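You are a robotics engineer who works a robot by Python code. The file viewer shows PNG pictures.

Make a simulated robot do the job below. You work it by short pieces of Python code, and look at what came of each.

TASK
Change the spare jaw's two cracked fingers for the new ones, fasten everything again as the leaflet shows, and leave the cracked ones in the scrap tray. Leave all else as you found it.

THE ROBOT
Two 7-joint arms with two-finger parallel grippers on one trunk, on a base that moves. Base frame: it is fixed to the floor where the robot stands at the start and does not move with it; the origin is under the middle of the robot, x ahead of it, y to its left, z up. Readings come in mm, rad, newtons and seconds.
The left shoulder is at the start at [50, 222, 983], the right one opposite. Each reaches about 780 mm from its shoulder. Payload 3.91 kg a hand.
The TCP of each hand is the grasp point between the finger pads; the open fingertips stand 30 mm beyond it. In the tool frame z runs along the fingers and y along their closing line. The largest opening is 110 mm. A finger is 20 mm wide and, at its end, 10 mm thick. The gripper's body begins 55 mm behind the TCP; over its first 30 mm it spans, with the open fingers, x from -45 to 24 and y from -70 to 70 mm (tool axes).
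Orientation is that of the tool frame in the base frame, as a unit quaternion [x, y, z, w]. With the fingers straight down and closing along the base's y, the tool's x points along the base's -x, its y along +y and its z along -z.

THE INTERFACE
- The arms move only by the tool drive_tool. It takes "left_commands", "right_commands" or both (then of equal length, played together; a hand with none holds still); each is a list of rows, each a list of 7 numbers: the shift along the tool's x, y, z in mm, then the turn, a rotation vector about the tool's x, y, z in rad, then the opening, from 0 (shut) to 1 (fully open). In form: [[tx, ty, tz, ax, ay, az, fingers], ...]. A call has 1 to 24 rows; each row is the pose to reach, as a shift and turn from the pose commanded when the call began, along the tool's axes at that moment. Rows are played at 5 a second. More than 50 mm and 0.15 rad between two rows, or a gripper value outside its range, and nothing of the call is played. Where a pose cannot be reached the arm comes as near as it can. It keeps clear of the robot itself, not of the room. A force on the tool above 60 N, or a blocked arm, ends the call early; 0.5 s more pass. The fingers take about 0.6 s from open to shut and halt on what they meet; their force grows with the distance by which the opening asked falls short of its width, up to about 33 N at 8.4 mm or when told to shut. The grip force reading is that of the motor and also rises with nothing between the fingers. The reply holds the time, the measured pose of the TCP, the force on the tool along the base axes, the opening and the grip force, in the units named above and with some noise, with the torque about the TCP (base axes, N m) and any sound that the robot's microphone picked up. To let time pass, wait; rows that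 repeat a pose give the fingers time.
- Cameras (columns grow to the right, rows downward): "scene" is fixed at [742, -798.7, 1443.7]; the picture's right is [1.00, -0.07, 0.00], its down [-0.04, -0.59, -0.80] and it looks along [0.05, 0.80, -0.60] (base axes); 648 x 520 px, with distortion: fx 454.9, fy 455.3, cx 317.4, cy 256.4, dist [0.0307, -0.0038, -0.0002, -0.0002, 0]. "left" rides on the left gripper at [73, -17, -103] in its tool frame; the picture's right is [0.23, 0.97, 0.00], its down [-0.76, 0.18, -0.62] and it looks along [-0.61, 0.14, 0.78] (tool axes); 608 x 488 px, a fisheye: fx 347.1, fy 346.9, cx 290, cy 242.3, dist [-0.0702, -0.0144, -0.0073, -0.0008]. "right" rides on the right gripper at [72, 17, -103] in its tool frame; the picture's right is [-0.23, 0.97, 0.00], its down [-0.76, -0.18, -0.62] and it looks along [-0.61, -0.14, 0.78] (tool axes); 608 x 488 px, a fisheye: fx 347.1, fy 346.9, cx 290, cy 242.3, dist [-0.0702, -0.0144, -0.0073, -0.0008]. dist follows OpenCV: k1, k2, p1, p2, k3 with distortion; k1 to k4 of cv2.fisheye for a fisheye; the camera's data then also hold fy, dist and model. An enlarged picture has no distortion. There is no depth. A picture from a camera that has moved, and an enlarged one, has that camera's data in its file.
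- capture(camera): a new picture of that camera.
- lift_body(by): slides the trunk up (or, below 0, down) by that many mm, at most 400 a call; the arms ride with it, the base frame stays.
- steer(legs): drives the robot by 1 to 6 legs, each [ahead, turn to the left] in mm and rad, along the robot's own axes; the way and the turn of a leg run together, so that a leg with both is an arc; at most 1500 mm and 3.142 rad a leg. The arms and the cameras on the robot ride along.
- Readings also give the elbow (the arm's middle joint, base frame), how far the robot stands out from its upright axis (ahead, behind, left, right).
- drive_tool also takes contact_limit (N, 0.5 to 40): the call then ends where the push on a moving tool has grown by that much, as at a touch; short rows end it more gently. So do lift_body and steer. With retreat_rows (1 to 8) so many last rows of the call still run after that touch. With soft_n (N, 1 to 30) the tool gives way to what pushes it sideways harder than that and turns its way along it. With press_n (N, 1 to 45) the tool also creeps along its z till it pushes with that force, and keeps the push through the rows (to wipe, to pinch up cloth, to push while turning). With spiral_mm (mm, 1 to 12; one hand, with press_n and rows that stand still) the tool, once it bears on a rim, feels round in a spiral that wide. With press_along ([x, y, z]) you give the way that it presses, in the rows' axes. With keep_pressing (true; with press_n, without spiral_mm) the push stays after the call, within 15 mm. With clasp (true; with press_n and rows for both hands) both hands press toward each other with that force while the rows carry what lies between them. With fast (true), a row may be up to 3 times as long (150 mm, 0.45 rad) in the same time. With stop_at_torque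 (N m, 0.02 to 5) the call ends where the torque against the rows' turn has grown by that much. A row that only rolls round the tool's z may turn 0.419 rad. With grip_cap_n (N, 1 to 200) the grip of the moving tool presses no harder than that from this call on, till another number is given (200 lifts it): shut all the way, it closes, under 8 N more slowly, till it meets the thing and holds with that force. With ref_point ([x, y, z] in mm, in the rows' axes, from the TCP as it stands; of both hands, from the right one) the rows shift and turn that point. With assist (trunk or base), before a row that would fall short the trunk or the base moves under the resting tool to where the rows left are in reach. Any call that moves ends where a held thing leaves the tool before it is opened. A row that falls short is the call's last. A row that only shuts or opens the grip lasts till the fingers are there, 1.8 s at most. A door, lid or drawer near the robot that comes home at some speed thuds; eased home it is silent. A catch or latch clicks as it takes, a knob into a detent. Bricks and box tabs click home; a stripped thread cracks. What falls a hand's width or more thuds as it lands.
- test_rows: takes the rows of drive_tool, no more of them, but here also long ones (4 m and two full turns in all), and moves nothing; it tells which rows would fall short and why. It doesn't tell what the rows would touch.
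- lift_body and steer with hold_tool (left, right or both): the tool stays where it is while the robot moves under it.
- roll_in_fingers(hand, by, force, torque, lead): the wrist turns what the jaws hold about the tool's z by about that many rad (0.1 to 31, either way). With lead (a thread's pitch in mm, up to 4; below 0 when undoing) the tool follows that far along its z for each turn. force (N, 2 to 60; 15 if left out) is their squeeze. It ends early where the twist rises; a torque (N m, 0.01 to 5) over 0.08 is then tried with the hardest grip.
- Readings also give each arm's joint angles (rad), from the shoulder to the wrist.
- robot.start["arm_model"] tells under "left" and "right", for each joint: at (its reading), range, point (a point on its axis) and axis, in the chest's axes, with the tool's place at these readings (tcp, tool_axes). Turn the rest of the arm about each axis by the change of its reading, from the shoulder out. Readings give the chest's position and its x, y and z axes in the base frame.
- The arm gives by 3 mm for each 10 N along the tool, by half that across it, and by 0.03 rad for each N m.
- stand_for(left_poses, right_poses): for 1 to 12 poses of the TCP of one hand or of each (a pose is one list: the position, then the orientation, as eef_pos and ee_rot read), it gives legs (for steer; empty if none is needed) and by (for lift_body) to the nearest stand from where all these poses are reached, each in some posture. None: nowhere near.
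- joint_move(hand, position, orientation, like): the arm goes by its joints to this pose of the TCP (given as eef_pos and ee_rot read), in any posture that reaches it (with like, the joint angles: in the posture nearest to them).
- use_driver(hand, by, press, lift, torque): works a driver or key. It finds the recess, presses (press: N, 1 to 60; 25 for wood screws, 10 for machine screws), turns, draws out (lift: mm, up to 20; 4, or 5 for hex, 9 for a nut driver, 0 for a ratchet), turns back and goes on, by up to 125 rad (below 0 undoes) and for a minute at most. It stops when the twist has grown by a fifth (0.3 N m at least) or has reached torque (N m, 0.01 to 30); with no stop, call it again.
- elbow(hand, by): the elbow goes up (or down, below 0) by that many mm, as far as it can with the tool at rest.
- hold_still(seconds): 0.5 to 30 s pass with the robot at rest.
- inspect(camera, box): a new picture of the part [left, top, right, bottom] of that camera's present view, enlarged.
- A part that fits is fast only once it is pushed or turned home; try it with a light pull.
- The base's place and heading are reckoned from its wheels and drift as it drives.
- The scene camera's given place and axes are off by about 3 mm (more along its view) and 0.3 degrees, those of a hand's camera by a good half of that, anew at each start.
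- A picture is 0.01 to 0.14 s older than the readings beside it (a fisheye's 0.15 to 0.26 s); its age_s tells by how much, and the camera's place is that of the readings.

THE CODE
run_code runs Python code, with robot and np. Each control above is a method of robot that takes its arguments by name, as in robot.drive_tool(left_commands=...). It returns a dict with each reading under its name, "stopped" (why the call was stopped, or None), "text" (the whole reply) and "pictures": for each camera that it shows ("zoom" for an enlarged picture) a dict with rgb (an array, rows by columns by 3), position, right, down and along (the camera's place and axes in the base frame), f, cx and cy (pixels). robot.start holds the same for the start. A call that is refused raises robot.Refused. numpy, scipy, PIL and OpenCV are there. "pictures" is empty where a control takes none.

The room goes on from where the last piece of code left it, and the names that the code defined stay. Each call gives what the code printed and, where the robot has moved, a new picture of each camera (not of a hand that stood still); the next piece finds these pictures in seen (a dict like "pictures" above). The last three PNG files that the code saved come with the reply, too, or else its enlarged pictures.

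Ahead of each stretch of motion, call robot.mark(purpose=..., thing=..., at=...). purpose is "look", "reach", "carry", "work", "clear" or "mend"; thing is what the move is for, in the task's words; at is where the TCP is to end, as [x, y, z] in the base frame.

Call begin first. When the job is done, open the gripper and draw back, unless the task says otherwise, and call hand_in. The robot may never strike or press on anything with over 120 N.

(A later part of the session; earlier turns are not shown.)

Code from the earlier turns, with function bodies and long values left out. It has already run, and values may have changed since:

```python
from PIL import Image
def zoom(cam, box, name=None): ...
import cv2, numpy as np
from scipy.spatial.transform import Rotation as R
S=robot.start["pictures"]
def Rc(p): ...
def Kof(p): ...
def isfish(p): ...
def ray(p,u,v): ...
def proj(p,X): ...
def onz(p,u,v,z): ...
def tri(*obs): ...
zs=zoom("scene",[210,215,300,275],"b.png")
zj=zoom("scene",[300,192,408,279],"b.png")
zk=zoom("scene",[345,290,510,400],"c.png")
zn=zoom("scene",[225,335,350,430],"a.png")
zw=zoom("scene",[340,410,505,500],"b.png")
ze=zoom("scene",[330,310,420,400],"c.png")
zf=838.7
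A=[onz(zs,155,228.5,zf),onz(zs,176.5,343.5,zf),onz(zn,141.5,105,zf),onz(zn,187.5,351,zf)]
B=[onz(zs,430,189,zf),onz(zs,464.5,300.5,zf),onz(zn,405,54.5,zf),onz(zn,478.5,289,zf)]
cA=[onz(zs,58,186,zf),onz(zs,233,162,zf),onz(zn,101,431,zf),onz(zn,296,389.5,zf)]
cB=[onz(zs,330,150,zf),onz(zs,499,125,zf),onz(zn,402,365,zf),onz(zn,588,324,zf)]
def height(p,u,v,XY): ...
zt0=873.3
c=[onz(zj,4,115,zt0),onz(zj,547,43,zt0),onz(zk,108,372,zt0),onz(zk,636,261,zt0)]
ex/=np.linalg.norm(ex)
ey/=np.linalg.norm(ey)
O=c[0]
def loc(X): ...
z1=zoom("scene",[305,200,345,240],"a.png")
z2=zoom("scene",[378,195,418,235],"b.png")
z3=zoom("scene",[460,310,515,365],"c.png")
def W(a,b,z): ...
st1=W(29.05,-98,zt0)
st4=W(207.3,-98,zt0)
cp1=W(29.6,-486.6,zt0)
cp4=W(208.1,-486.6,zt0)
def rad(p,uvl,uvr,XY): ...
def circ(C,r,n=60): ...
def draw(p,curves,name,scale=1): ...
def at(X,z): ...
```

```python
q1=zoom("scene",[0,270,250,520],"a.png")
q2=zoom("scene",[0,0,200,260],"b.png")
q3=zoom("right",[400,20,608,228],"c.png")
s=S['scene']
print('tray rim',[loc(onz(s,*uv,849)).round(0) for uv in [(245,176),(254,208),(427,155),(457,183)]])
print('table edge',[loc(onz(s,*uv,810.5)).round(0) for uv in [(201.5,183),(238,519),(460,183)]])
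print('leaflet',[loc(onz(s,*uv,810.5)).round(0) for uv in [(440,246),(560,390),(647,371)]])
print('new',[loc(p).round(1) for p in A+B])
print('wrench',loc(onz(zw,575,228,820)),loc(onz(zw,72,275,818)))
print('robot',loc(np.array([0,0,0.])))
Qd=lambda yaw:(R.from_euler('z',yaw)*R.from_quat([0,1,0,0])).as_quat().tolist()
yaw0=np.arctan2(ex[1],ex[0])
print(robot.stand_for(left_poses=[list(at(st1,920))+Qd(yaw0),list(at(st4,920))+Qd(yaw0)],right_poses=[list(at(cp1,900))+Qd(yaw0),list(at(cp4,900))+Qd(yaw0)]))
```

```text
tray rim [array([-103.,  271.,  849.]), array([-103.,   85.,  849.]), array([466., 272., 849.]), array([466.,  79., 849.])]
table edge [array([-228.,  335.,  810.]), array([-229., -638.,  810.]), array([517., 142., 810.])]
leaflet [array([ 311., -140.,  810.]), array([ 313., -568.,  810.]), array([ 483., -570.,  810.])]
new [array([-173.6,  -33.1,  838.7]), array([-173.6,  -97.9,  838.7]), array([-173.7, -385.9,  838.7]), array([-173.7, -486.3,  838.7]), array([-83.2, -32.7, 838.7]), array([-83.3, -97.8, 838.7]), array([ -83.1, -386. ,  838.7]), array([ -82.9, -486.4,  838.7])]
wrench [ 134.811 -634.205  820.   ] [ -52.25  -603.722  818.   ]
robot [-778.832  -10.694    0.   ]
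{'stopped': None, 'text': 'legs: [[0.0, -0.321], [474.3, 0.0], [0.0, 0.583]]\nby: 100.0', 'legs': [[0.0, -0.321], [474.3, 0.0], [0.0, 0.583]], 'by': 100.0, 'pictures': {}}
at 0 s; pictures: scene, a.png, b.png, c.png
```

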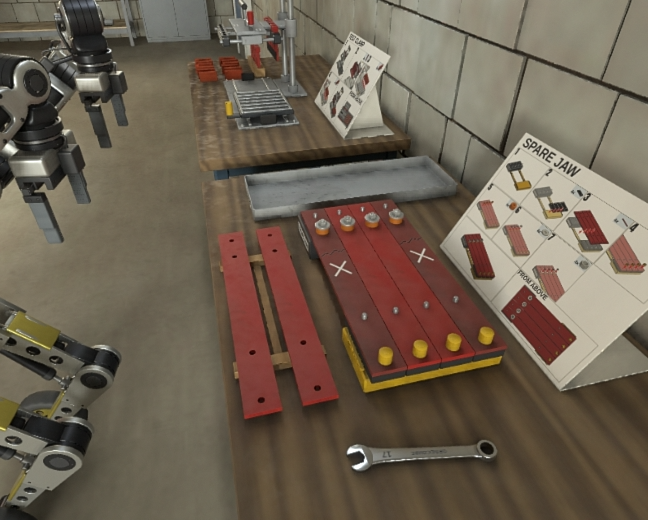

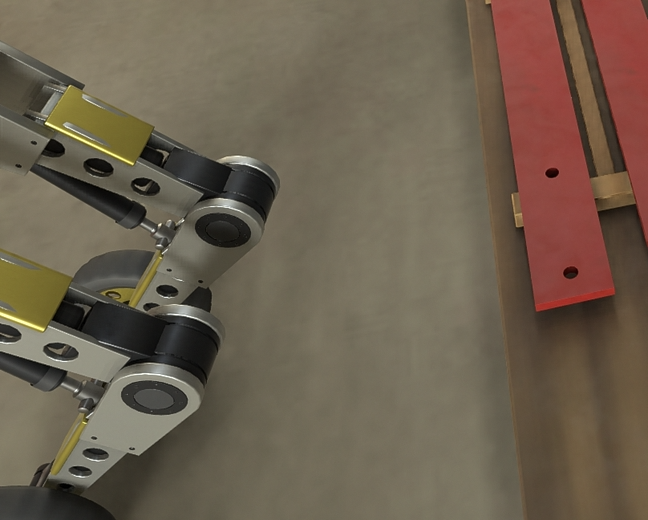

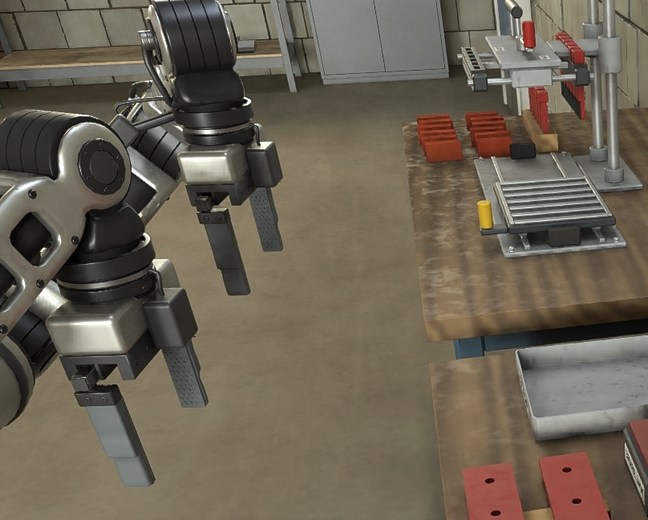

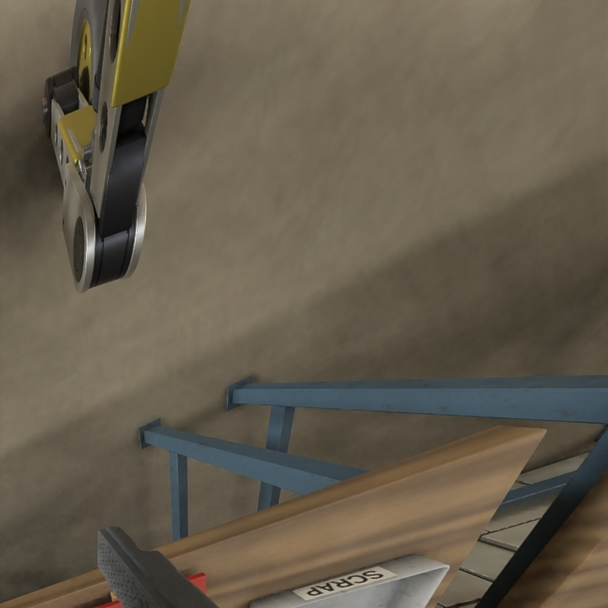

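```python
last=robot.start
def show(r,keys=('left','right')):
    global last
    last=r
    s=f"t={r['time']} stopped={r['stopped']}"
    for h in keys:
        s+=f"\n {h}: pos {np.round(r[h+'_eef_pos'],1)} q {np.round(r[h+'_ee_rot'],4)} F {r[h+'_force']} T {r[h+'_ft_torque']} w {r[h+'_width']} g {r[h+'_gripper_force']} j {r[h+'_joint angles']}"
    print(s)
T=W(-530,-260,0); x0,y0,h0=robot.start['robot x, y, heading']
dx,dy=T[0]-x0,T[1]-y0; ang=np.arctan2(dy,dx); L=np.hypot(dx,dy)
print(T,ang,L)
robot.mark(purpose="reach",thing="spare jaw",at=[650,-200,1076])
r=robot.steer(legs=[[0,float(ang-h0)],[float(L),0],[0,float(yaw0-ang)]])
print(r['text']); last=r
```

```text
[ 290.93  -197.872    0.   ] -0.5914641738427683 349.1400207037293
time: 6.0
left_eef_pos: [638.4, 25.1, 1107.0]
left_ee_rot: [-0.096, 0.995, -0.001, 0.0]
left_force: [0.1, -0.5, 0.5]
left_ft_torque: [-0.01, 0.03, 0.0]
left_width: 109.9
left_gripper_force: 0.1
left_joint angles: [2.335, 0.574, -1.562, 1.491, -0.92, 2.011, -2.07]
left_elbow: [466.2, 210.3, 1161.7]
right_eef_pos: [697.4, -256.7, 1077.0]
right_ee_rot: [-0.094, 0.996, 0.001, 0.0]
right_force: [0.8, 0.5, -0.8]
right_ft_torque: [-0.01, -0.06, -0.03]
right_width: 109.9
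right_gripper_force: 0.0
right_joint angles: [2.176, 0.567, -1.422, 1.566, -1.014, 2.011, -1.974]
right_elbow: [627.3, -499.2, 1134.4]
trunk travel left (down, up): [-225.0, 257.0]
robot x, y, heading: [299.6, -193.4, 0.194]
stands out: [425.0, 293.0, 429.0, 431.0]
chest position: [299.7, -193.6, 983.2]
chest axes: [[0.9819, 0.1896, 0.0], [-0.1896, 0.9819, 0.0002], [0.0001, -0.0002, 1.0]]
at 6 s; pictures: scene, right, left
```

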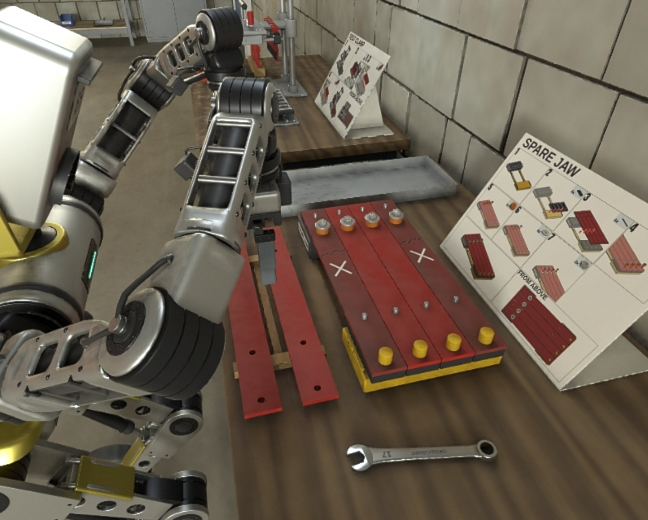

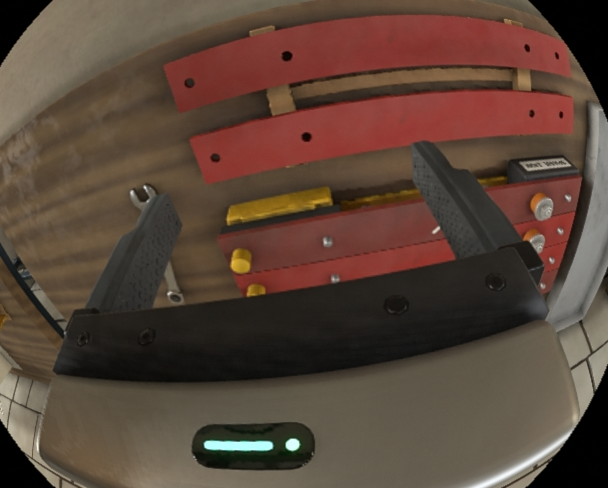

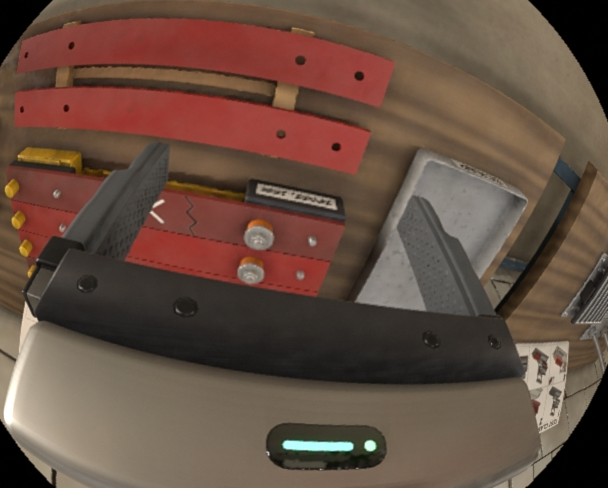

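```python
S1={k:seen[k] for k in seen}
ra=zoom("right",[205,175,345,305],"a.png")
la=zoom("left",[235,165,360,290],"b.png")
sa=zoom("scene",[0,180,260,520],"c.png")
```

```text
at 6 s; pictures: a.png, b.png, c.png
```

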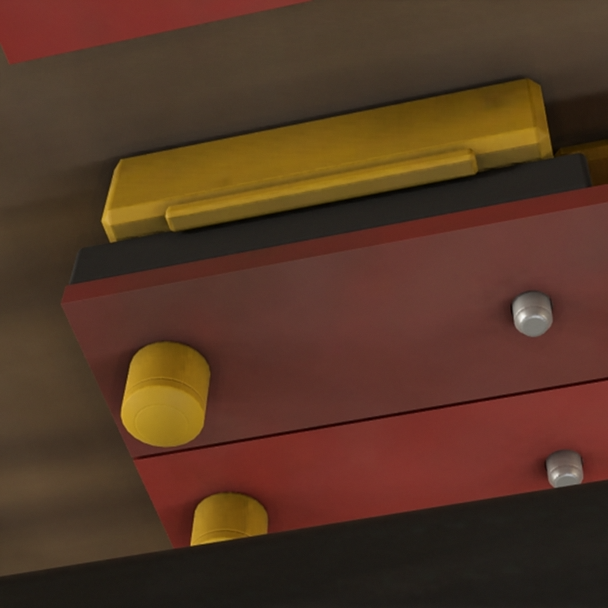

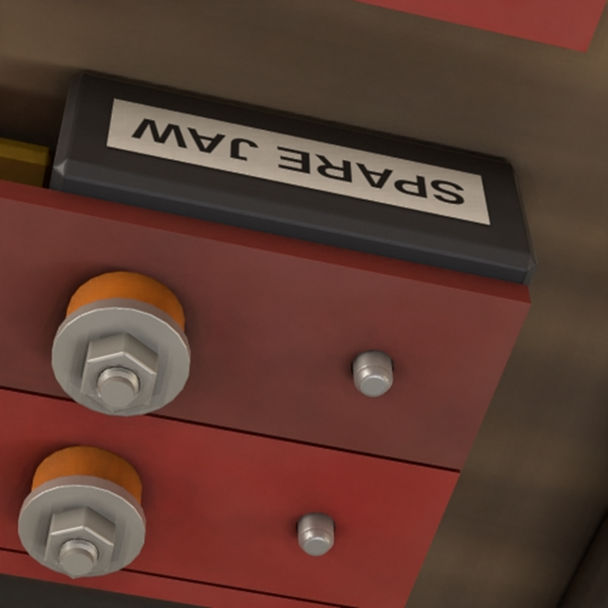

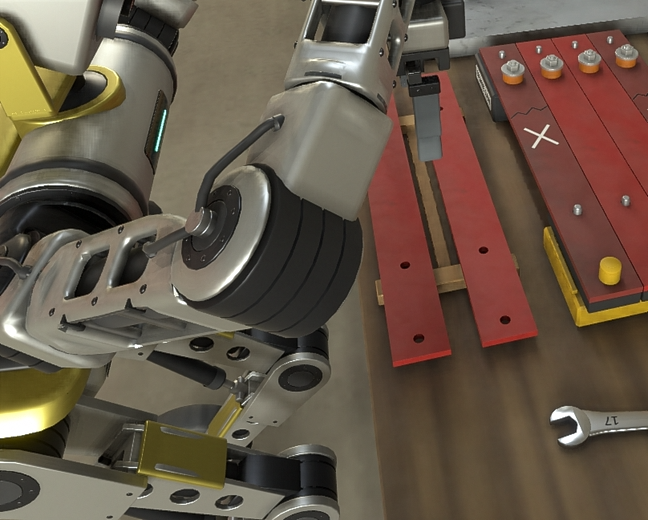

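```python
def robloc(r,X):
    x,y,h=r['robot x, y, heading']; d=X-np.array([x,y,0]); return np.array([d[0]*np.cos(h)+d[1]*np.sin(h),-d[0]*np.sin(h)+d[1]*np.cos(h),d[2]])
def onrob(p,u,v,r,yy):
    o,d=ray(p,u,v); o2=robloc(r,o); d2=robloc(r,o+d)-o2; return o2+d2*(yy-o2[1])/d2[1]
print('knee R axis', tri((q1,154,399),)[0] if False else None)
for yy in (-140,-170,-200):
    print(yy,'knee(start)',onrob(q1,154,399,robot.start,yy),'hip axis',onrob(sa,10,488,last,yy),'thigh top',onrob(sa,60,462,last,yy),onrob(sa,224,487,last,yy))
print('knee L',onrob(q1,222,230,robot.start,100),onrob(sa,301,378,last,100))
print('chest led',onrob(sa,162,125,last,0))
print('pelvis',onrob(sa,108,375,last,0),onrob(sa,85,385,last,-100))
for nm,p,uv,z in [('l pinback1',la,(373,371),877),('l corner',la,(529,302),873.3),('l stud1',la,(117,388),902.8),('l stud2',la,(77,560),902.8),('r corner',ra,(62,303),873.3),('r pin1',ra,(535,320),881.3),('r pad bottom',ra,(79,248),849),('r fingerbottom',ra,(68,285),865)]:
    print(nm,loc(onz(p,*uv,z)))
l=S1['left'];rr=S1['right']
print([loc(onz(l,*uv,838.7)).round(1) for uv in [(359.5,76),(300,60.5),(336.5,146.5),(281,134.5)]])
print([loc(onz(rr,*uv,838.7)).round(1) for uv in [(189.5,82.5),(287,56),(215.5,157.5),(306.5,137)]])
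```

```text
knee R axis None
-140 knee(start) [ 142.969 -140.     351.681] hip axis [-142.215 -140.     602.488] thigh top [ -78.85  -140.     630.865] [  72.239 -140.     490.632]
-170 knee(start) [ 170.537 -170.     401.829] hip axis [-116.644 -170.     649.289] thigh top [ -56.804 -170.     676.087] [  85.879 -170.     543.656]
-200 knee(start) [ 198.105 -200.     451.977] hip axis [ -91.073 -200.     696.089] thigh top [ -34.758 -200.     721.308] [  99.519 -200.     596.679]
knee L [148.527 100.    363.114] [155.846 100.    351.43 ]
chest led [113.682  -0.    985.862]
pelvis [-62.588   0.    592.668] [ -34.157 -100.     708.829]
l pinback1 [ 31.985 -33.95  877.   ]
l corner [  3.713  -0.273 873.3  ]
l stud1 [ 32.374 -99.968 902.8  ]
l stud2 [ 92.871 -99.902 902.8  ]
r corner [   2.875 -511.406  873.3  ]
r pin1 [  30.58  -388.616  881.3  ]
r pad bottom [   2.55  -510.511  849.   ]
r fingerbottom [   3.209 -511.262  865.   ]
[array([-171.6,  -33.9,  838.7]), array([-171.1, -100.4,  838.7]), array([-80.9, -34.1, 838.7]), array([ -79.8, -100. ,  838.7])]
[array([-172.7, -490.2,  838.7]), array([-172.3, -388.8,  838.7]), array([ -81.6, -490.3,  838.7]), array([ -81.2, -389.3,  838.7])]
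at 6 s; pictures: none, as the robot has not moved
```

```python
def pose(r,h): return np.array(r[h+'_eef_pos'],float), R.from_quat(r[h+'_ee_rot'])
Rdown=R.from_quat([0,1,0,0])
def rows_from(p0,R0,poses):
    out=[]
    for p,Rr,g in poses:
        out.append([float(x) for x in R0.inv().apply(p-p0)]+[float(x) for x in (R0.inv()*Rr).as_rotvec()]+[float(g)])
    return out
c=robot.capture(camera="scene"); print(c.keys())
def virt(a,b,z,psi,d=140,b0=-260,zc=1100,r=last):
    cp=np.array(r['chest position']); ax=np.array(r['chest axes'])
    p=cp+(a+228.5+d)*ax[0]+(b-b0)*ax[1]+(z-zc)*ax[2]
    return p, R.from_euler('z',r['robot x, y, heading'][2]+np.radians(psi))*Rdown, 0.6
p0,R0=pose(last,'left')
for d,zc in [(140,1100),(130,1140)]:
  for sg in (1,-1):
    seq=[(29,-98,922,0),(207,-98,922,0),(207,-253,905,sg*90),(29,-253,905,sg*90),(-83,-253,863,sg*90),(-174,-253,863,sg*90),(-174,-253,960,sg*90),(207,-253,960,sg*90),(181,214,960,0),(181,214,845,0)]
    t=robot.test_rows(left_commands=rows_from(p0,R0,[virt(*s,d=d,zc=zc) for s in seq]))
    print(d,zc,sg,t['text'])
```

```text
dict_keys(['stopped', 'text', 'taken', 'pictures'])
140 1100 1 left hand would fall short: row 9, 10 (row 9: joint 7 at its end (1 is at the shoulder); short by 31.0 mm and 0.105 rad; another posture of the arm reaches the last pose; with assist the robot looks for a place from which the rows are in reach)
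140 1100 -1 left hand would fall short: row 3, 4, 5, 8, 9, 10 (row 3: joint 7 at its end (1 is at the shoulder); short by 100.0 mm and 0.995 rad; another posture of the arm reaches the last pose; with assist the robot looks for a place from which the rows are in reach)
130 1140 1 left hand would fall short: row 9, 10 (row 9: joint 7 at its end (1 is at the shoulder); short by 25.0 mm and 0.087 rad; another posture of the arm reaches the last pose; with assist the robot looks for a place from which the rows are in reach)
130 1140 -1 left hand would fall short: row 3, 4, 5, 8, 9, 10 (row 3: joint 7 at its end (1 is at the shoulder); short by 95.0 mm and 0.942 rad; another posture of the arm reaches the last pose; with assist the robot looks for a place from which the rows are in reach)
at 6 s; pictures: scene
```

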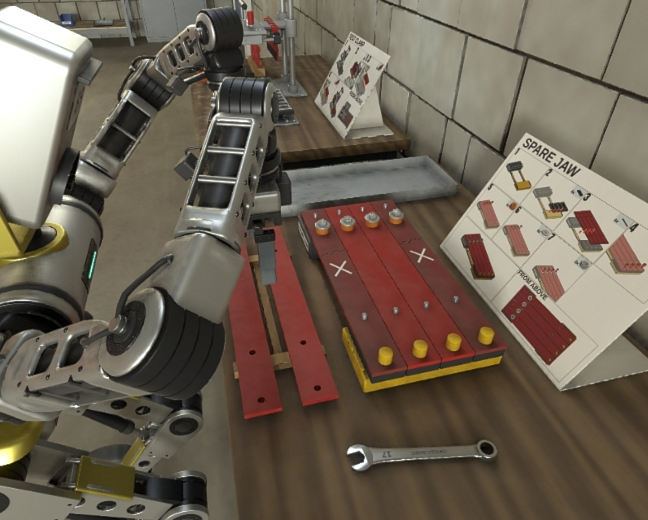

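```python
robot.mark(purpose="reach",thing="spare jaw",at=[850,-226,1200])
r=robot.lift_body(by=130); print(r['stopped'],r['chest position'],r['stands out'])
r=robot.steer(legs=[[155,-0.005]]); print(r['text']); last=r
```

```text
None [300.8, -193.3, 1111.8] [425.0, 293.0, 429.0, 431.0]
time: 9.8
left_eef_pos: [796.1, 51.6, 1237.1]
left_ee_rot: [-0.092, 0.996, 0.0, 0.0]
left_force: [0.2, 0.6, -0.2]
left_ft_torque: [0.0, 0.01, 0.02]
left_width: 109.9
left_gripper_force: 0.0
left_joint angles: [2.337, 0.574, -1.566, 1.491, -0.918, 2.011, -2.072]
left_elbow: [620.1, 241.2, 1293.2]
right_eef_pos: [852.9, -229.8, 1206.5]
right_ee_rot: [-0.09, 0.996, 0.001, 0.001]
right_force: [0.5, 0.9, -0.1]
right_ft_torque: [0.01, 0.02, 0.0]
right_width: 109.9
right_gripper_force: 0.0
right_joint angles: [2.178, 0.565, -1.424, 1.564, -1.012, 2.011, -1.976]
right_elbow: [779.7, -474.7, 1264.6]
trunk travel left (down, up): [-354.0, 128.0]
robot x, y, heading: [454.4, -164.3, 0.178]
stands out: [425.0, 293.0, 429.0, 431.0]
chest position: [455.0, -164.7, 1112.7]
chest axes: [[0.9835, 0.181, -0.0003], [-0.181, 0.9835, 0.0], [0.0003, 0.0, 1.0]]
at 10 s; pictures: scene, right, left
```

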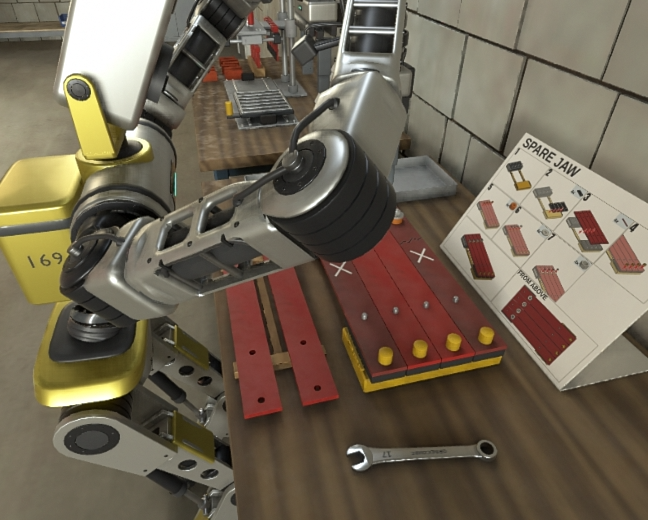

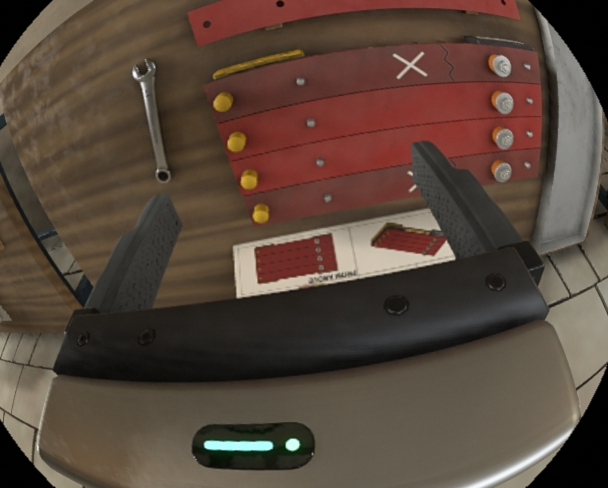

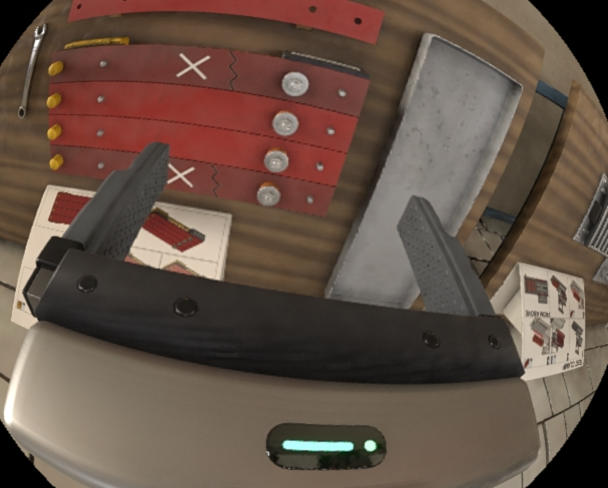

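```python
S2={k:seen[k] for k in seen}; r2=last
L1=zoom("left",[235,60,385,215],"a.png")
R1=zoom("right",[200,70,355,230],"b.png")
R2=zoom("right",[440,45,580,190],"c.png")
```

```text
at 10 s; pictures: a.png, b.png, c.png
```

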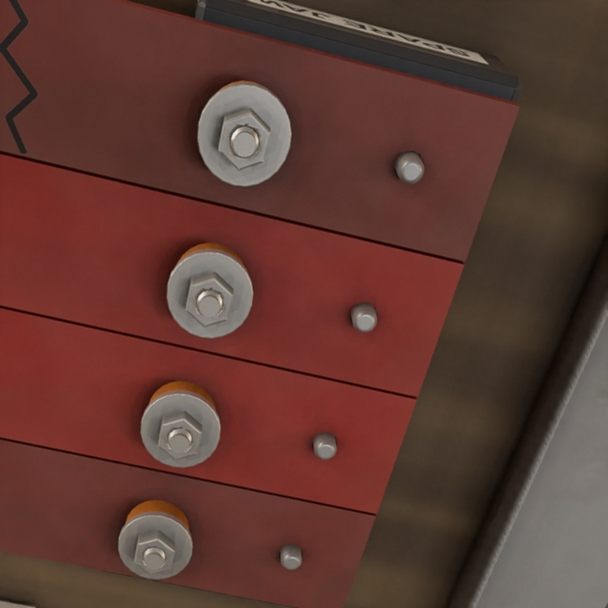

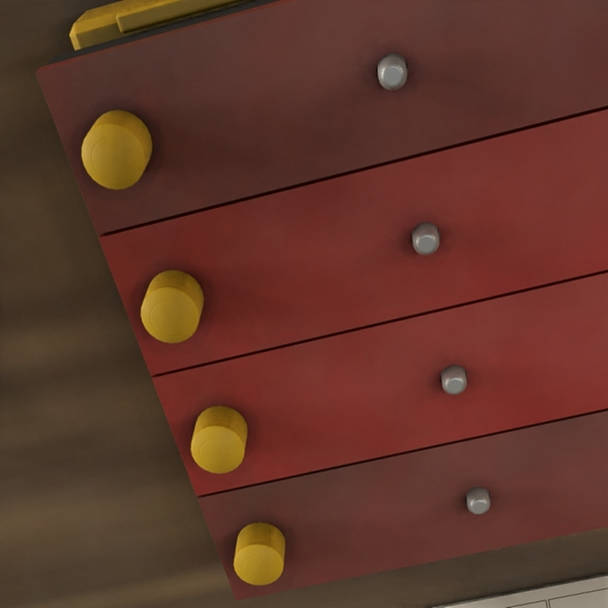

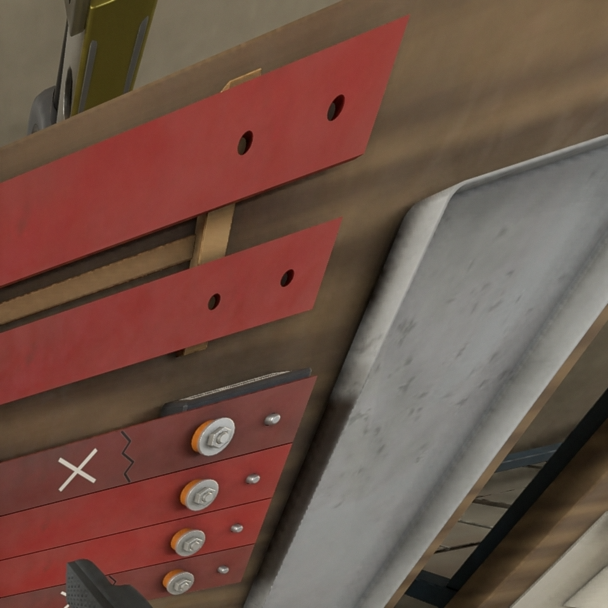

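```python
from scipy.optimize import least_squares
R3=zoom("right",[480,55,545,185],"c.png")
obsL=[(L1,uv,(29.2+59.4*k,-98,902.8)) for k,uv in enumerate([(244,141),(208.5,304),(179,439.5),(154,559)])]+[(L1,uv,(29.2+59.4*k,-33.1,881.3)) for k,uv in enumerate([(410,169),(364.5,320),(325,448.5),(290.5,560)])]+[(L1,(518,105),(0.2,0,873.3)),(L1,(463,262),(58.9,0,873.3)),(L1,(416.5,397.5),(118.3,0,873.3)),(L1,(375,514.5),(177.7,0,873.3))]
obsR=[(R1,uv,(29.2+59.4*k,-386.5,881.3)) for k,uv in enumerate([(392,74.5),(426,242.5),(454.5,384),(478.5,504.5)])]+[(R1,(36,71),(0.2,-507,873.3)),(R1,(101,235.5),(58.9,-507,873.3)),(R1,(153,376),(118.3,-507,873.3)),(R1,(198,496),(177.7,-507,873.3)),(R1,(235,599),(236.4,-507,873.3))]+[(R2,(336,107.5),(-173.6,-33.1,838.7)),(R2,(245.5,143),(-173.6,-98,838.7)),(R2,(287,278),(-83.2,-32.8,838.7)),(R2,(214,301.5),(-83.2,-97.8,838.7)),(R2,(317,378),(0.2,0,873.3))]
def J2W(P,par):
    P=np.atleast_2d(np.array(P,float)); x,y,dz,th=par[:4]; s=par[4] if len(par)>4 else 1
    c,sn=np.cos(th),np.sin(th)
    return np.c_[x+s*(c*P[:,0]-sn*P[:,1]),y+s*(sn*P[:,0]+c*P[:,1]),873.3+s*(P[:,2]-873.3)+dz]
def fit(obs,scale=False,p0=None):
    f=lambda par:np.concatenate([proj(p,J2W(P,par))[0]-np.array(uv) for p,uv,P in obs])
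    s=least_squares(f,(list(p0) if p0 is not None else [O[0],O[1],0,yaw0])+([1.] if scale else []))
    return s.x,np.sqrt(np.mean(s.fun**2))
print(O,yaw0)
print(fit(obsL),fit(obsR),fit(obsL+obsR),fit(obsL+obsR,True),sep='\n')
```

```text
[763.136 156.001 873.3  ] 0.18684039231049718
(array([765.198, 157.316,   0.802,   0.19 ]), np.float64(1.0272329509761438))
(array([765.05 , 158.59 ,   2.243,   0.187]), np.float64(1.2476899965202397))
(array([764.922, 157.85 ,   1.549,   0.188]), np.float64(1.5215726059023378))
(array([764.805, 156.617,   3.999,   0.188,   0.995]), np.float64(1.192863777575799))
at 10 s; pictures: c.png
```

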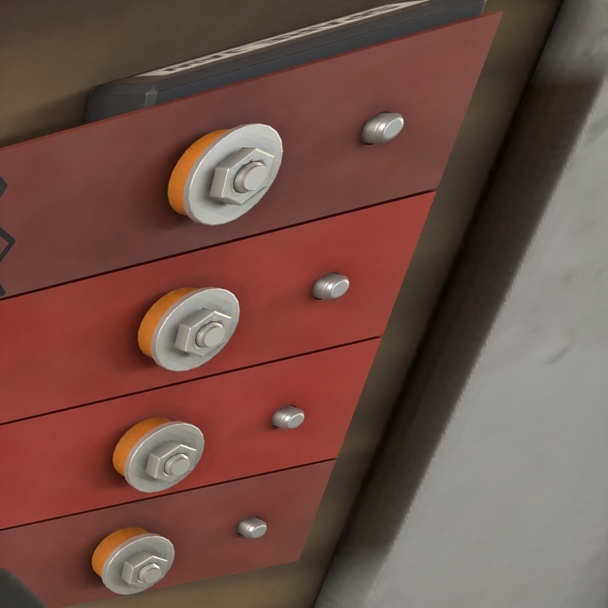

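```python
JP=fit(obsL+obsR)[0]
def toolpts(r,h,P):
    p,Rr=pose(r,h); return p+Rr.apply(np.atleast_2d(P))
def tipcurves(r,h,w=None):
    w=r[h+'_width'] if w is None else w
    cs=[]
    for s in (-1,1):
        y=s*w/2
        cs.append(toolpts(r,h,[[10,y,0],[10,y,30],[-10,y,30],[-10,y,0]])); cs.append(toolpts(r,h,[[10,y,30],[10,y+s*10,30],[10,y+s*10,10]]))
    return cs
tips={}
ims=[]
for h,boxes in (('left',[[120,125,190,195],[385,185,455,255]]),('right',[[130,180,200,250],[395,125,465,195]])):
    for i,b in enumerate(boxes):
        z=zoom(h,b); tips[h,i]=(z,last); draw(z,tipcurves(last,h),'t.png'); ims.append(np.array(Image.open('t.png')))
import os; os.remove('t.png')
Image.fromarray(np.hstack(ims[:2])).save('a.png'); Image.fromarray(np.hstack(ims[2:])).save('b.png')
```

```text
at 10 s; pictures: a.png, b.png
```

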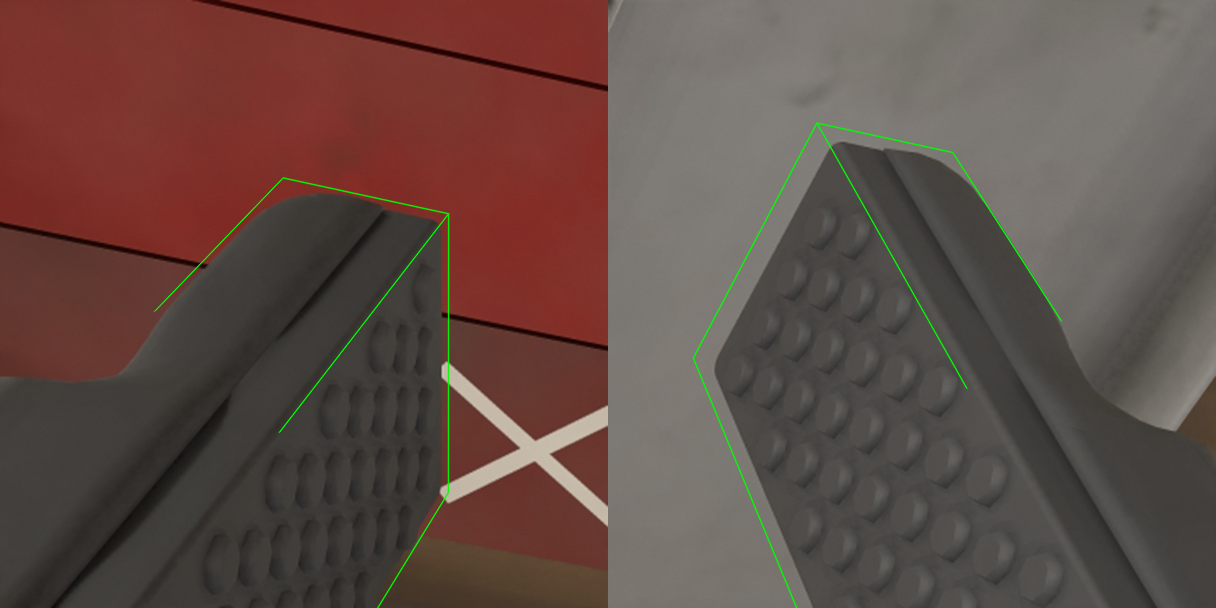

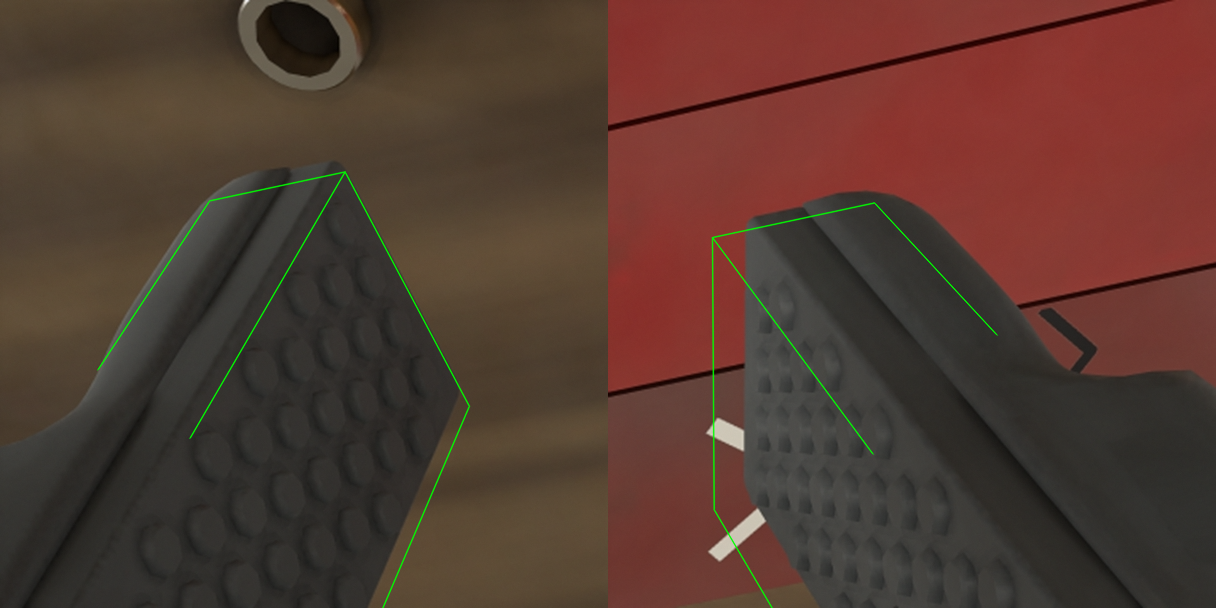

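```python
from scipy.interpolate import PchipInterpolator
def P_(a,b,z): return J2W([a,b,z],JP)[0]
def Lc(X):
    d=np.array(X,float)-np.array([JP[0],JP[1],JP[2]]); c,s=np.cos(JP[3]),np.sin(JP[3]); return np.array([c*d[0]+s*d[1],-s*d[0]+c*d[1],d[2]])
def Rp(psi): return R.from_euler('z',JP[3]+np.radians(psi))*Rdown
def psi_of(Rr,near=0):
    x=(Rr*Rdown.inv()).apply([1,0,0]); p=np.degrees(np.arctan2(x[1],x[0])-JP[3]); return p-360*np.round((p-near)/360)
PS={'left':0.,'right':0.}; G={'left':1.,'right':1.}
def st(r=None,hs=('left','right')):
    global last
    if r is not None: last=r
    r=last; print('t',r['time'],'stopped:',r['stopped'])
    for h in hs:
        p,Rr=pose(r,h); PS[h]=psi_of(Rr,PS[h]); zt=R.from_euler('z',-JP[3]).apply(Rr.apply([0,0,1]))
        print(f" {h}: tcp {Lc(p).round(2)} tip {Lc(p+Rr.apply([0,0,30])).round(2)} psi {PS[h]:.2f} lean(mrad) {(zt[:2]*1000).round(1)} F {R.from_euler('z',-JP[3]).apply(r[h+'_force']).round(1)} T {R.from_euler('z',-JP[3]).apply(r[h+'_ft_torque']).round(2)} w {r[h+'_width']} g {r[h+'_gripper_force']} j {np.round(r[h+'_joint angles'],2).tolist()}")
def plan(h,wps,step=42,astep=0.14,n=None,ease=True):
    """wps: (a,b,ztip,psi,width[,lean rotvec in jaw axes]); the fingertip point is what is placed"""
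    p0,R0=pose(last,h); ps0=psi_of(R0,PS[h]); Z=R.from_euler('z',JP[3])
    l0=Z.inv().apply((R0*Rp(ps0).inv()).as_rotvec())
    K=[list(Lc(p0+R0.apply([0,0,30])))+[ps0,G[h]*110]+list(l0)]
    for w in wps: K.append(list(w[:5])+(list(w[5]) if len(w)>5 else [0,0,0]))
    K=np.array(K,float); d=np.diff(K,axis=0)
    cost=np.maximum.reduce([np.linalg.norm(d[:,:3],axis=1)/step,np.hypot(np.radians(d[:,3]),np.linalg.norm(d[:,5:],axis=1))/astep,np.full(len(d),0.3)])
    s=np.r_[0,np.cumsum(cost)]; f=PchipInterpolator(s,K)
    ss=np.linspace(0,s[-1],400); kk=f(ss); dd=np.diff(kk,axis=0)
    c2=np.r_[0,np.cumsum(np.maximum.reduce([np.linalg.norm(dd[:,:3],axis=1)/step,np.hypot(np.radians(dd[:,3]),np.linalg.norm(dd[:,5:],axis=1))/astep,np.full(len(dd),1e-4)]))]
    N=n or max(1,int(np.ceil(c2[-1]+(1 if ease and c2[-1]>1.5 else 0))))
    w=np.ones(N)
    if ease and N>2: w[0]=0.55; w[-1]=0.45
    u=np.interp(np.cumsum(w)/w.sum()*c2[-1],c2,ss)
    poses=[]
    for k in f(u):
        Rr=R.from_rotvec(Z.apply(k[5:]))*Rp(k[3]); poses.append((P_(*k[:3])-Rr.apply([0,0,30]),Rr,np.clip(k[4]/110,0,1)))
    return p0,R0,poses,K[-1]
def go(left=None,right=None,step=42,astep=0.14,hold=0,test=False,quiet=False,**kw):
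    global last
    W_={h:w for h,w in (('left',left),('right',right)) if w}
    pl={h:plan(h,w,step,astep) for h,w in W_.items()}
    N=max(len(v[2]) for v in pl.values())
    if len(pl)>1: pl={h:plan(h,w,step,astep,n=N) for h,w in W_.items()}
    ps={h:v[2]+[v[2][-1]]*hold for h,v in pl.items()}; base={h:v[:2] for h,v in pl.items()}; N+=hold
    if test:
        idx=np.unique(np.linspace(0,N-1,min(N,24)).round().astype(int))
        print(N,'rows;',robot.test_rows(**{h+'_commands':rows_from(*base[h],[ps[h][i] for i in idx]) for h in ps})['text']); return
    nc=int(np.ceil(N/24)); m=int(np.ceil(N/nc))
    for i in range(0,N,m):
        r=robot.drive_tool(**{h+'_commands':rows_from(*base[h],ps[h][i:i+m]) for h in ps},**kw)
        for h in ps:
            e=ps[h][i:i+m][-1]; base[h]=e[:2]; G[h]=float(e[2])
        last=r
        if r['stopped']: break
    for h in ps:
        if not r['stopped']: PS[h]=pl[h][3][3]
    if not quiet or r['stopped']: st(r,list(ps))
    return r
def rel(h,steps,quiet=False,**kw):
    """steps: (da,db,dz,width[,rotvec in jaw axes]) from the commanded pose"""
    global last
    p0,R0=pose(last,h); Z=R.from_euler('z',JP[3]); rows=[]
    for s in steps:
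        rv=R0.inv().apply(Z.apply(s[4])) if len(s)>4 else np.zeros(3)
        rows.append([float(x) for x in R0.inv().apply(Z.apply(s[:3]))]+[float(x) for x in rv]+[float(s[3]/110)])
    r=robot.drive_tool(**{h+'_commands':rows},**kw); G[h]=rows[-1][6]; last=r
    if not quiet or r['stopped']: st(r,[h])
    return r
def mk(purpose,thing,a,b,ztip): robot.mark(purpose=purpose,thing=thing,at=[float(x) for x in P_(a,b,ztip+30)])
A1,A2,A3,A4=[29.2+59.4*k for k in range(4)]
BC,BF,BS,BB=-486.6,-386.5,-98.,-33.1
st()
w=[(A1+10,-440,1010,-120,70),(A1,BC,915,-180,42)]
go(right=w,test=True)
```

```text
t 9.8 stopped: None
 left: tcp [  10.75 -110.21 1235.55] tip [  10.75 -110.21 1205.55] psi -0.23 lean(mrad) [0. 0.] F [ 0.3  0.6 -0.2] T [0.   0.01 0.02] w 109.9 g 0.0 j [2.34, 0.57, -1.57, 1.49, -0.92, 2.01, -2.07]
 right: tcp [  13.89 -397.27 1204.95] tip [  13.96 -397.21 1174.95] psi -0.46 lean(mrad) [2.2 1.8] F [ 0.7  0.8 -0.1] T [0.01 0.02 0.  ] w 109.9 g 0.0 j [2.18, 0.56, -1.42, 1.56, -1.01, 2.01, -1.98]
24 rows; every row is in reach
at 10 s; pictures: scene
```

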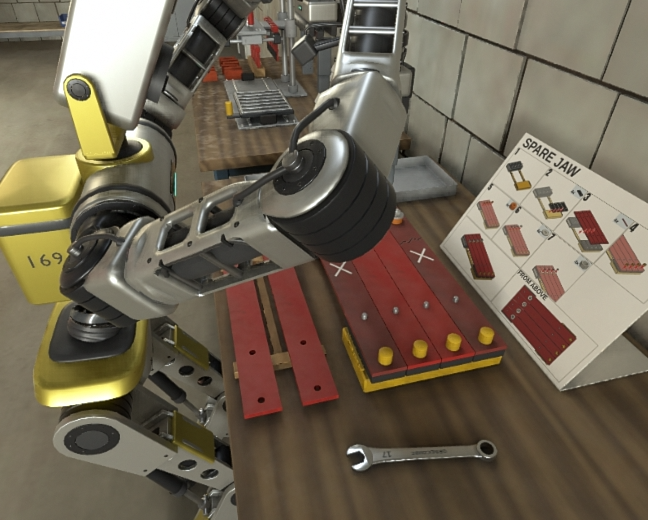

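```python
mk("reach","yellow cap of the near cracked finger",A1,BC,905)
r=go(right=[(A1,-470,990,-75,55),(A1,BC,905,-90,42)])
```

```text
t 13.1 stopped: None
 right: tcp [  29.69 -487.51  933.95] tip [  29.52 -487.5   903.95] psi -89.98 lean(mrad) [-5.6  0.5] F [-0.3  0.1 -1.1] T [ 0.01  0.01 -0.02] w 42.6 g 0.0 j [2.09, 0.91, -2.15, 2.02, -1.35, 1.3, -0.6]
at 13 s; pictures: scene, right
```

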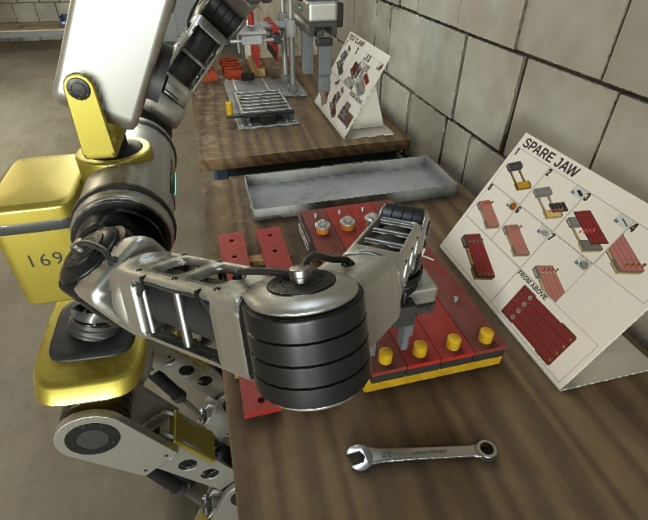

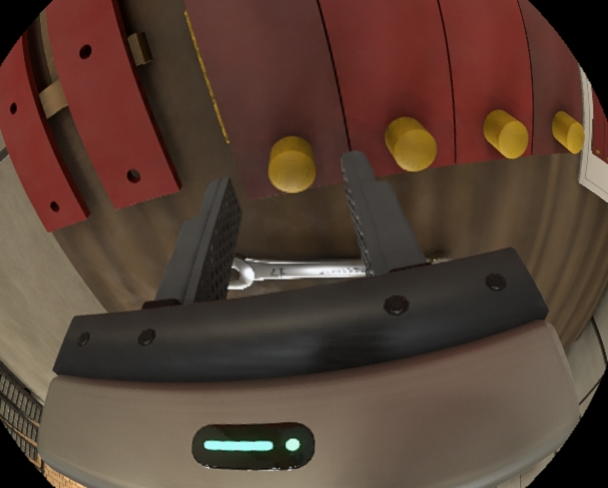

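```python
def cj(a,b,z,r): return J2W(circ([a,b,z],r),JP)
def jawcurves():
    cs=[]
    for a in (A1,A2,A3,A4):
        cs+=[cj(a,BC,873.3,11),cj(a,BC,891.5,11),cj(a,BF,881.3,3),cj(a,BB,881.3,3),cj(a,BS,902.8,4),cj(a,BS,891.3,17)]
        cs.append(J2W([[a-29,-400,873.3],[a-29,-507,873.3],[a+29,-507,873.3],[a+29,-400,873.3]],JP))
        cs.append(J2W([[a-29,-150,873.3],[a-29,0,873.3],[a+29,0,873.3],[a+29,-150,873.3]],JP))
    return cs
R4=zoom("right",[205,90,385,270]); r4=last
draw(R4,jawcurves()+tipcurves(last,'right'),'a.png')
R5=zoom("right",[330,60,560,230],'b.png')
sc=zoom("scene",[360,300,450,375]); draw(sc,tipcurves(last,'right'),'c.png')
```

```text
at 13 s; pictures: a.png, b.png, c.png
```

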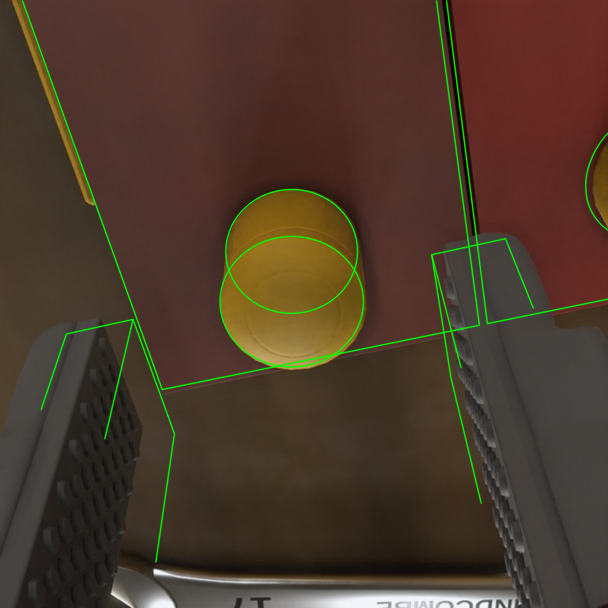

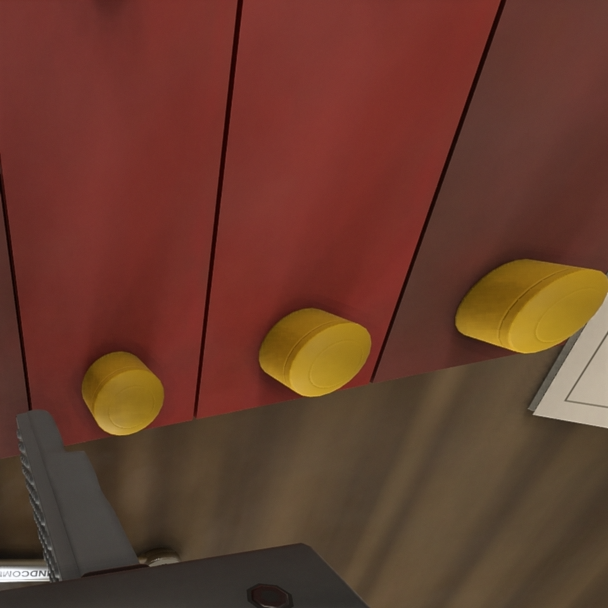

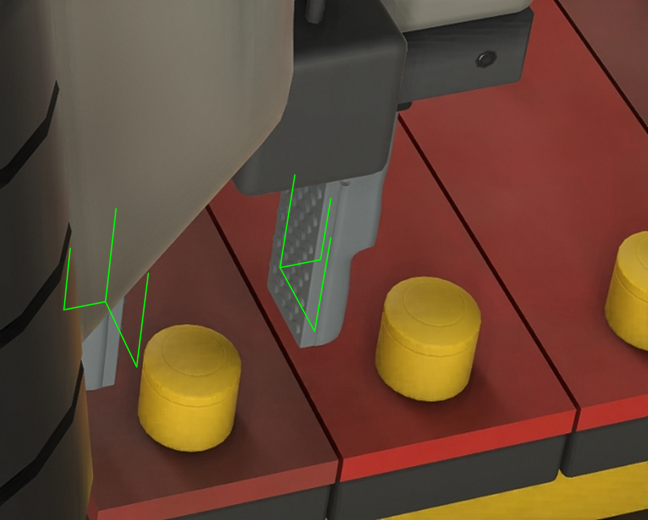

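```python
mk("reach","yellow cap of the near cracked finger",A1,BC,877)
r=go(right=[(A1,BC,877,-90,34)],step=18)
r=rel('right',[(0,0,0,0)],grip_cap_n=200)
mk("work","yellow cap of the near cracked finger",A1,BC,899)
r=rel('right',[(0,0,z,0) for z in (1.5,3,5,7,9,12,15,18,22)],contact_limit=30)
print(r['text'])
```

```text
t 13.8 stopped: None
 right: tcp [  28.75 -486.01  907.95] tip [  28.83 -486.11  877.95] psi -89.91 lean(mrad) [ 2.6 -3.1] F [ 0.3 -0.3 -0.4] T [-0.03 -0.03  0.01] w 34.1 g 0.0 j [2.03, 0.91, -2.18, 2.03, -1.42, 1.24, -0.56]
t 14.4 stopped: None
 right: tcp [  30.56 -486.15  908.35] tip [  30.76 -486.3   878.35] psi -90.07 lean(mrad) [ 6.6 -4.9] F [3.4 0.7 1.2] T [ 0.05 -0.03 -0.03] w 21.3 g 33.1 j [2.03, 0.91, -2.18, 2.02, -1.42, 1.24, -0.56]
t 16.6 stopped: None
 right: tcp [  28.96 -484.93  930.15] tip [  29.03 -485.02  900.15] psi -90.07 lean(mrad) [ 2.5 -3.1] F [0.2 0.1 0.2] T [ 0.01 -0.    0.  ] w 21.3 g 33.8 j [2.07, 0.92, -2.15, 2.03, -1.38, 1.3, -0.58]
time: 16.6
left_eef_pos: [796.3, 52.4, 1237.1]
left_ee_rot: [-0.092, 0.996, 0.0, 0.0]
left_force: [0.1, -0.6, -0.4]
left_ft_torque: [0.03, 0.04, -0.02]
left_width: 109.9
left_gripper_force: 0.0
left_joint angles: [2.335, 0.574, -1.566, 1.492, -0.918, 2.009, -2.07]
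left_elbow: [621.9, 239.3, 1293.6]
right_eef_pos: [884.1, -313.1, 931.7]
right_ee_rot: [0.638, 0.77, 0.0, 0.002]
right_force: [0.2, 0.1, 0.2]
right_ft_torque: [0.01, 0.0, 0.0]
right_width: 21.3
right_gripper_force: 33.8
right_joint angles: [2.068, 0.916, -2.147, 2.028, -1.377, 1.295, -0.578]
right_elbow: [760.9, -561.7, 1198.9]
right joints allow a turn about the tool's z of: [3.665, -2.443]
trunk travel left (down, up): [-354.0, 128.0]
robot x, y, heading: [453.8, -163.2, 0.184]
stands out: [450.0, 293.0, 429.0, 519.0]
chest position: [454.9, -164.3, 1113.0]
chest axes: [[0.9835, 0.181, 0.0], [-0.181, 0.9835, 0.0], [0.0, 0.0, 1.0]]
heard: pop
at 17 s; pictures: scene, right
```

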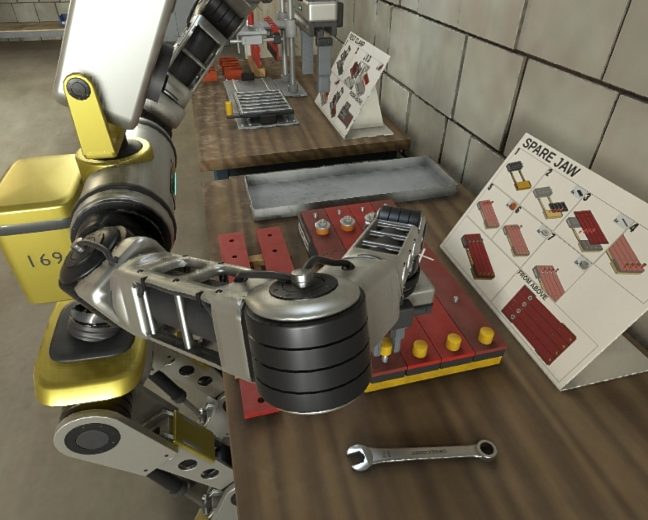

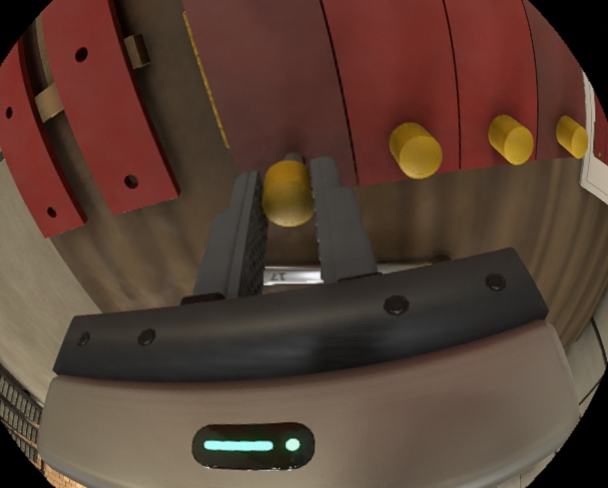

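```python
R6=zoom("right",[230,120,360,250]); r6=last
draw(R6,jawcurves()+tipcurves(last,'right'),'a.png')
sc=zoom("scene",[360,310,430,375],'b.png')
print(R6['age_s'])
```

```text
0.214
at 17 s; pictures: a.png, b.png
```

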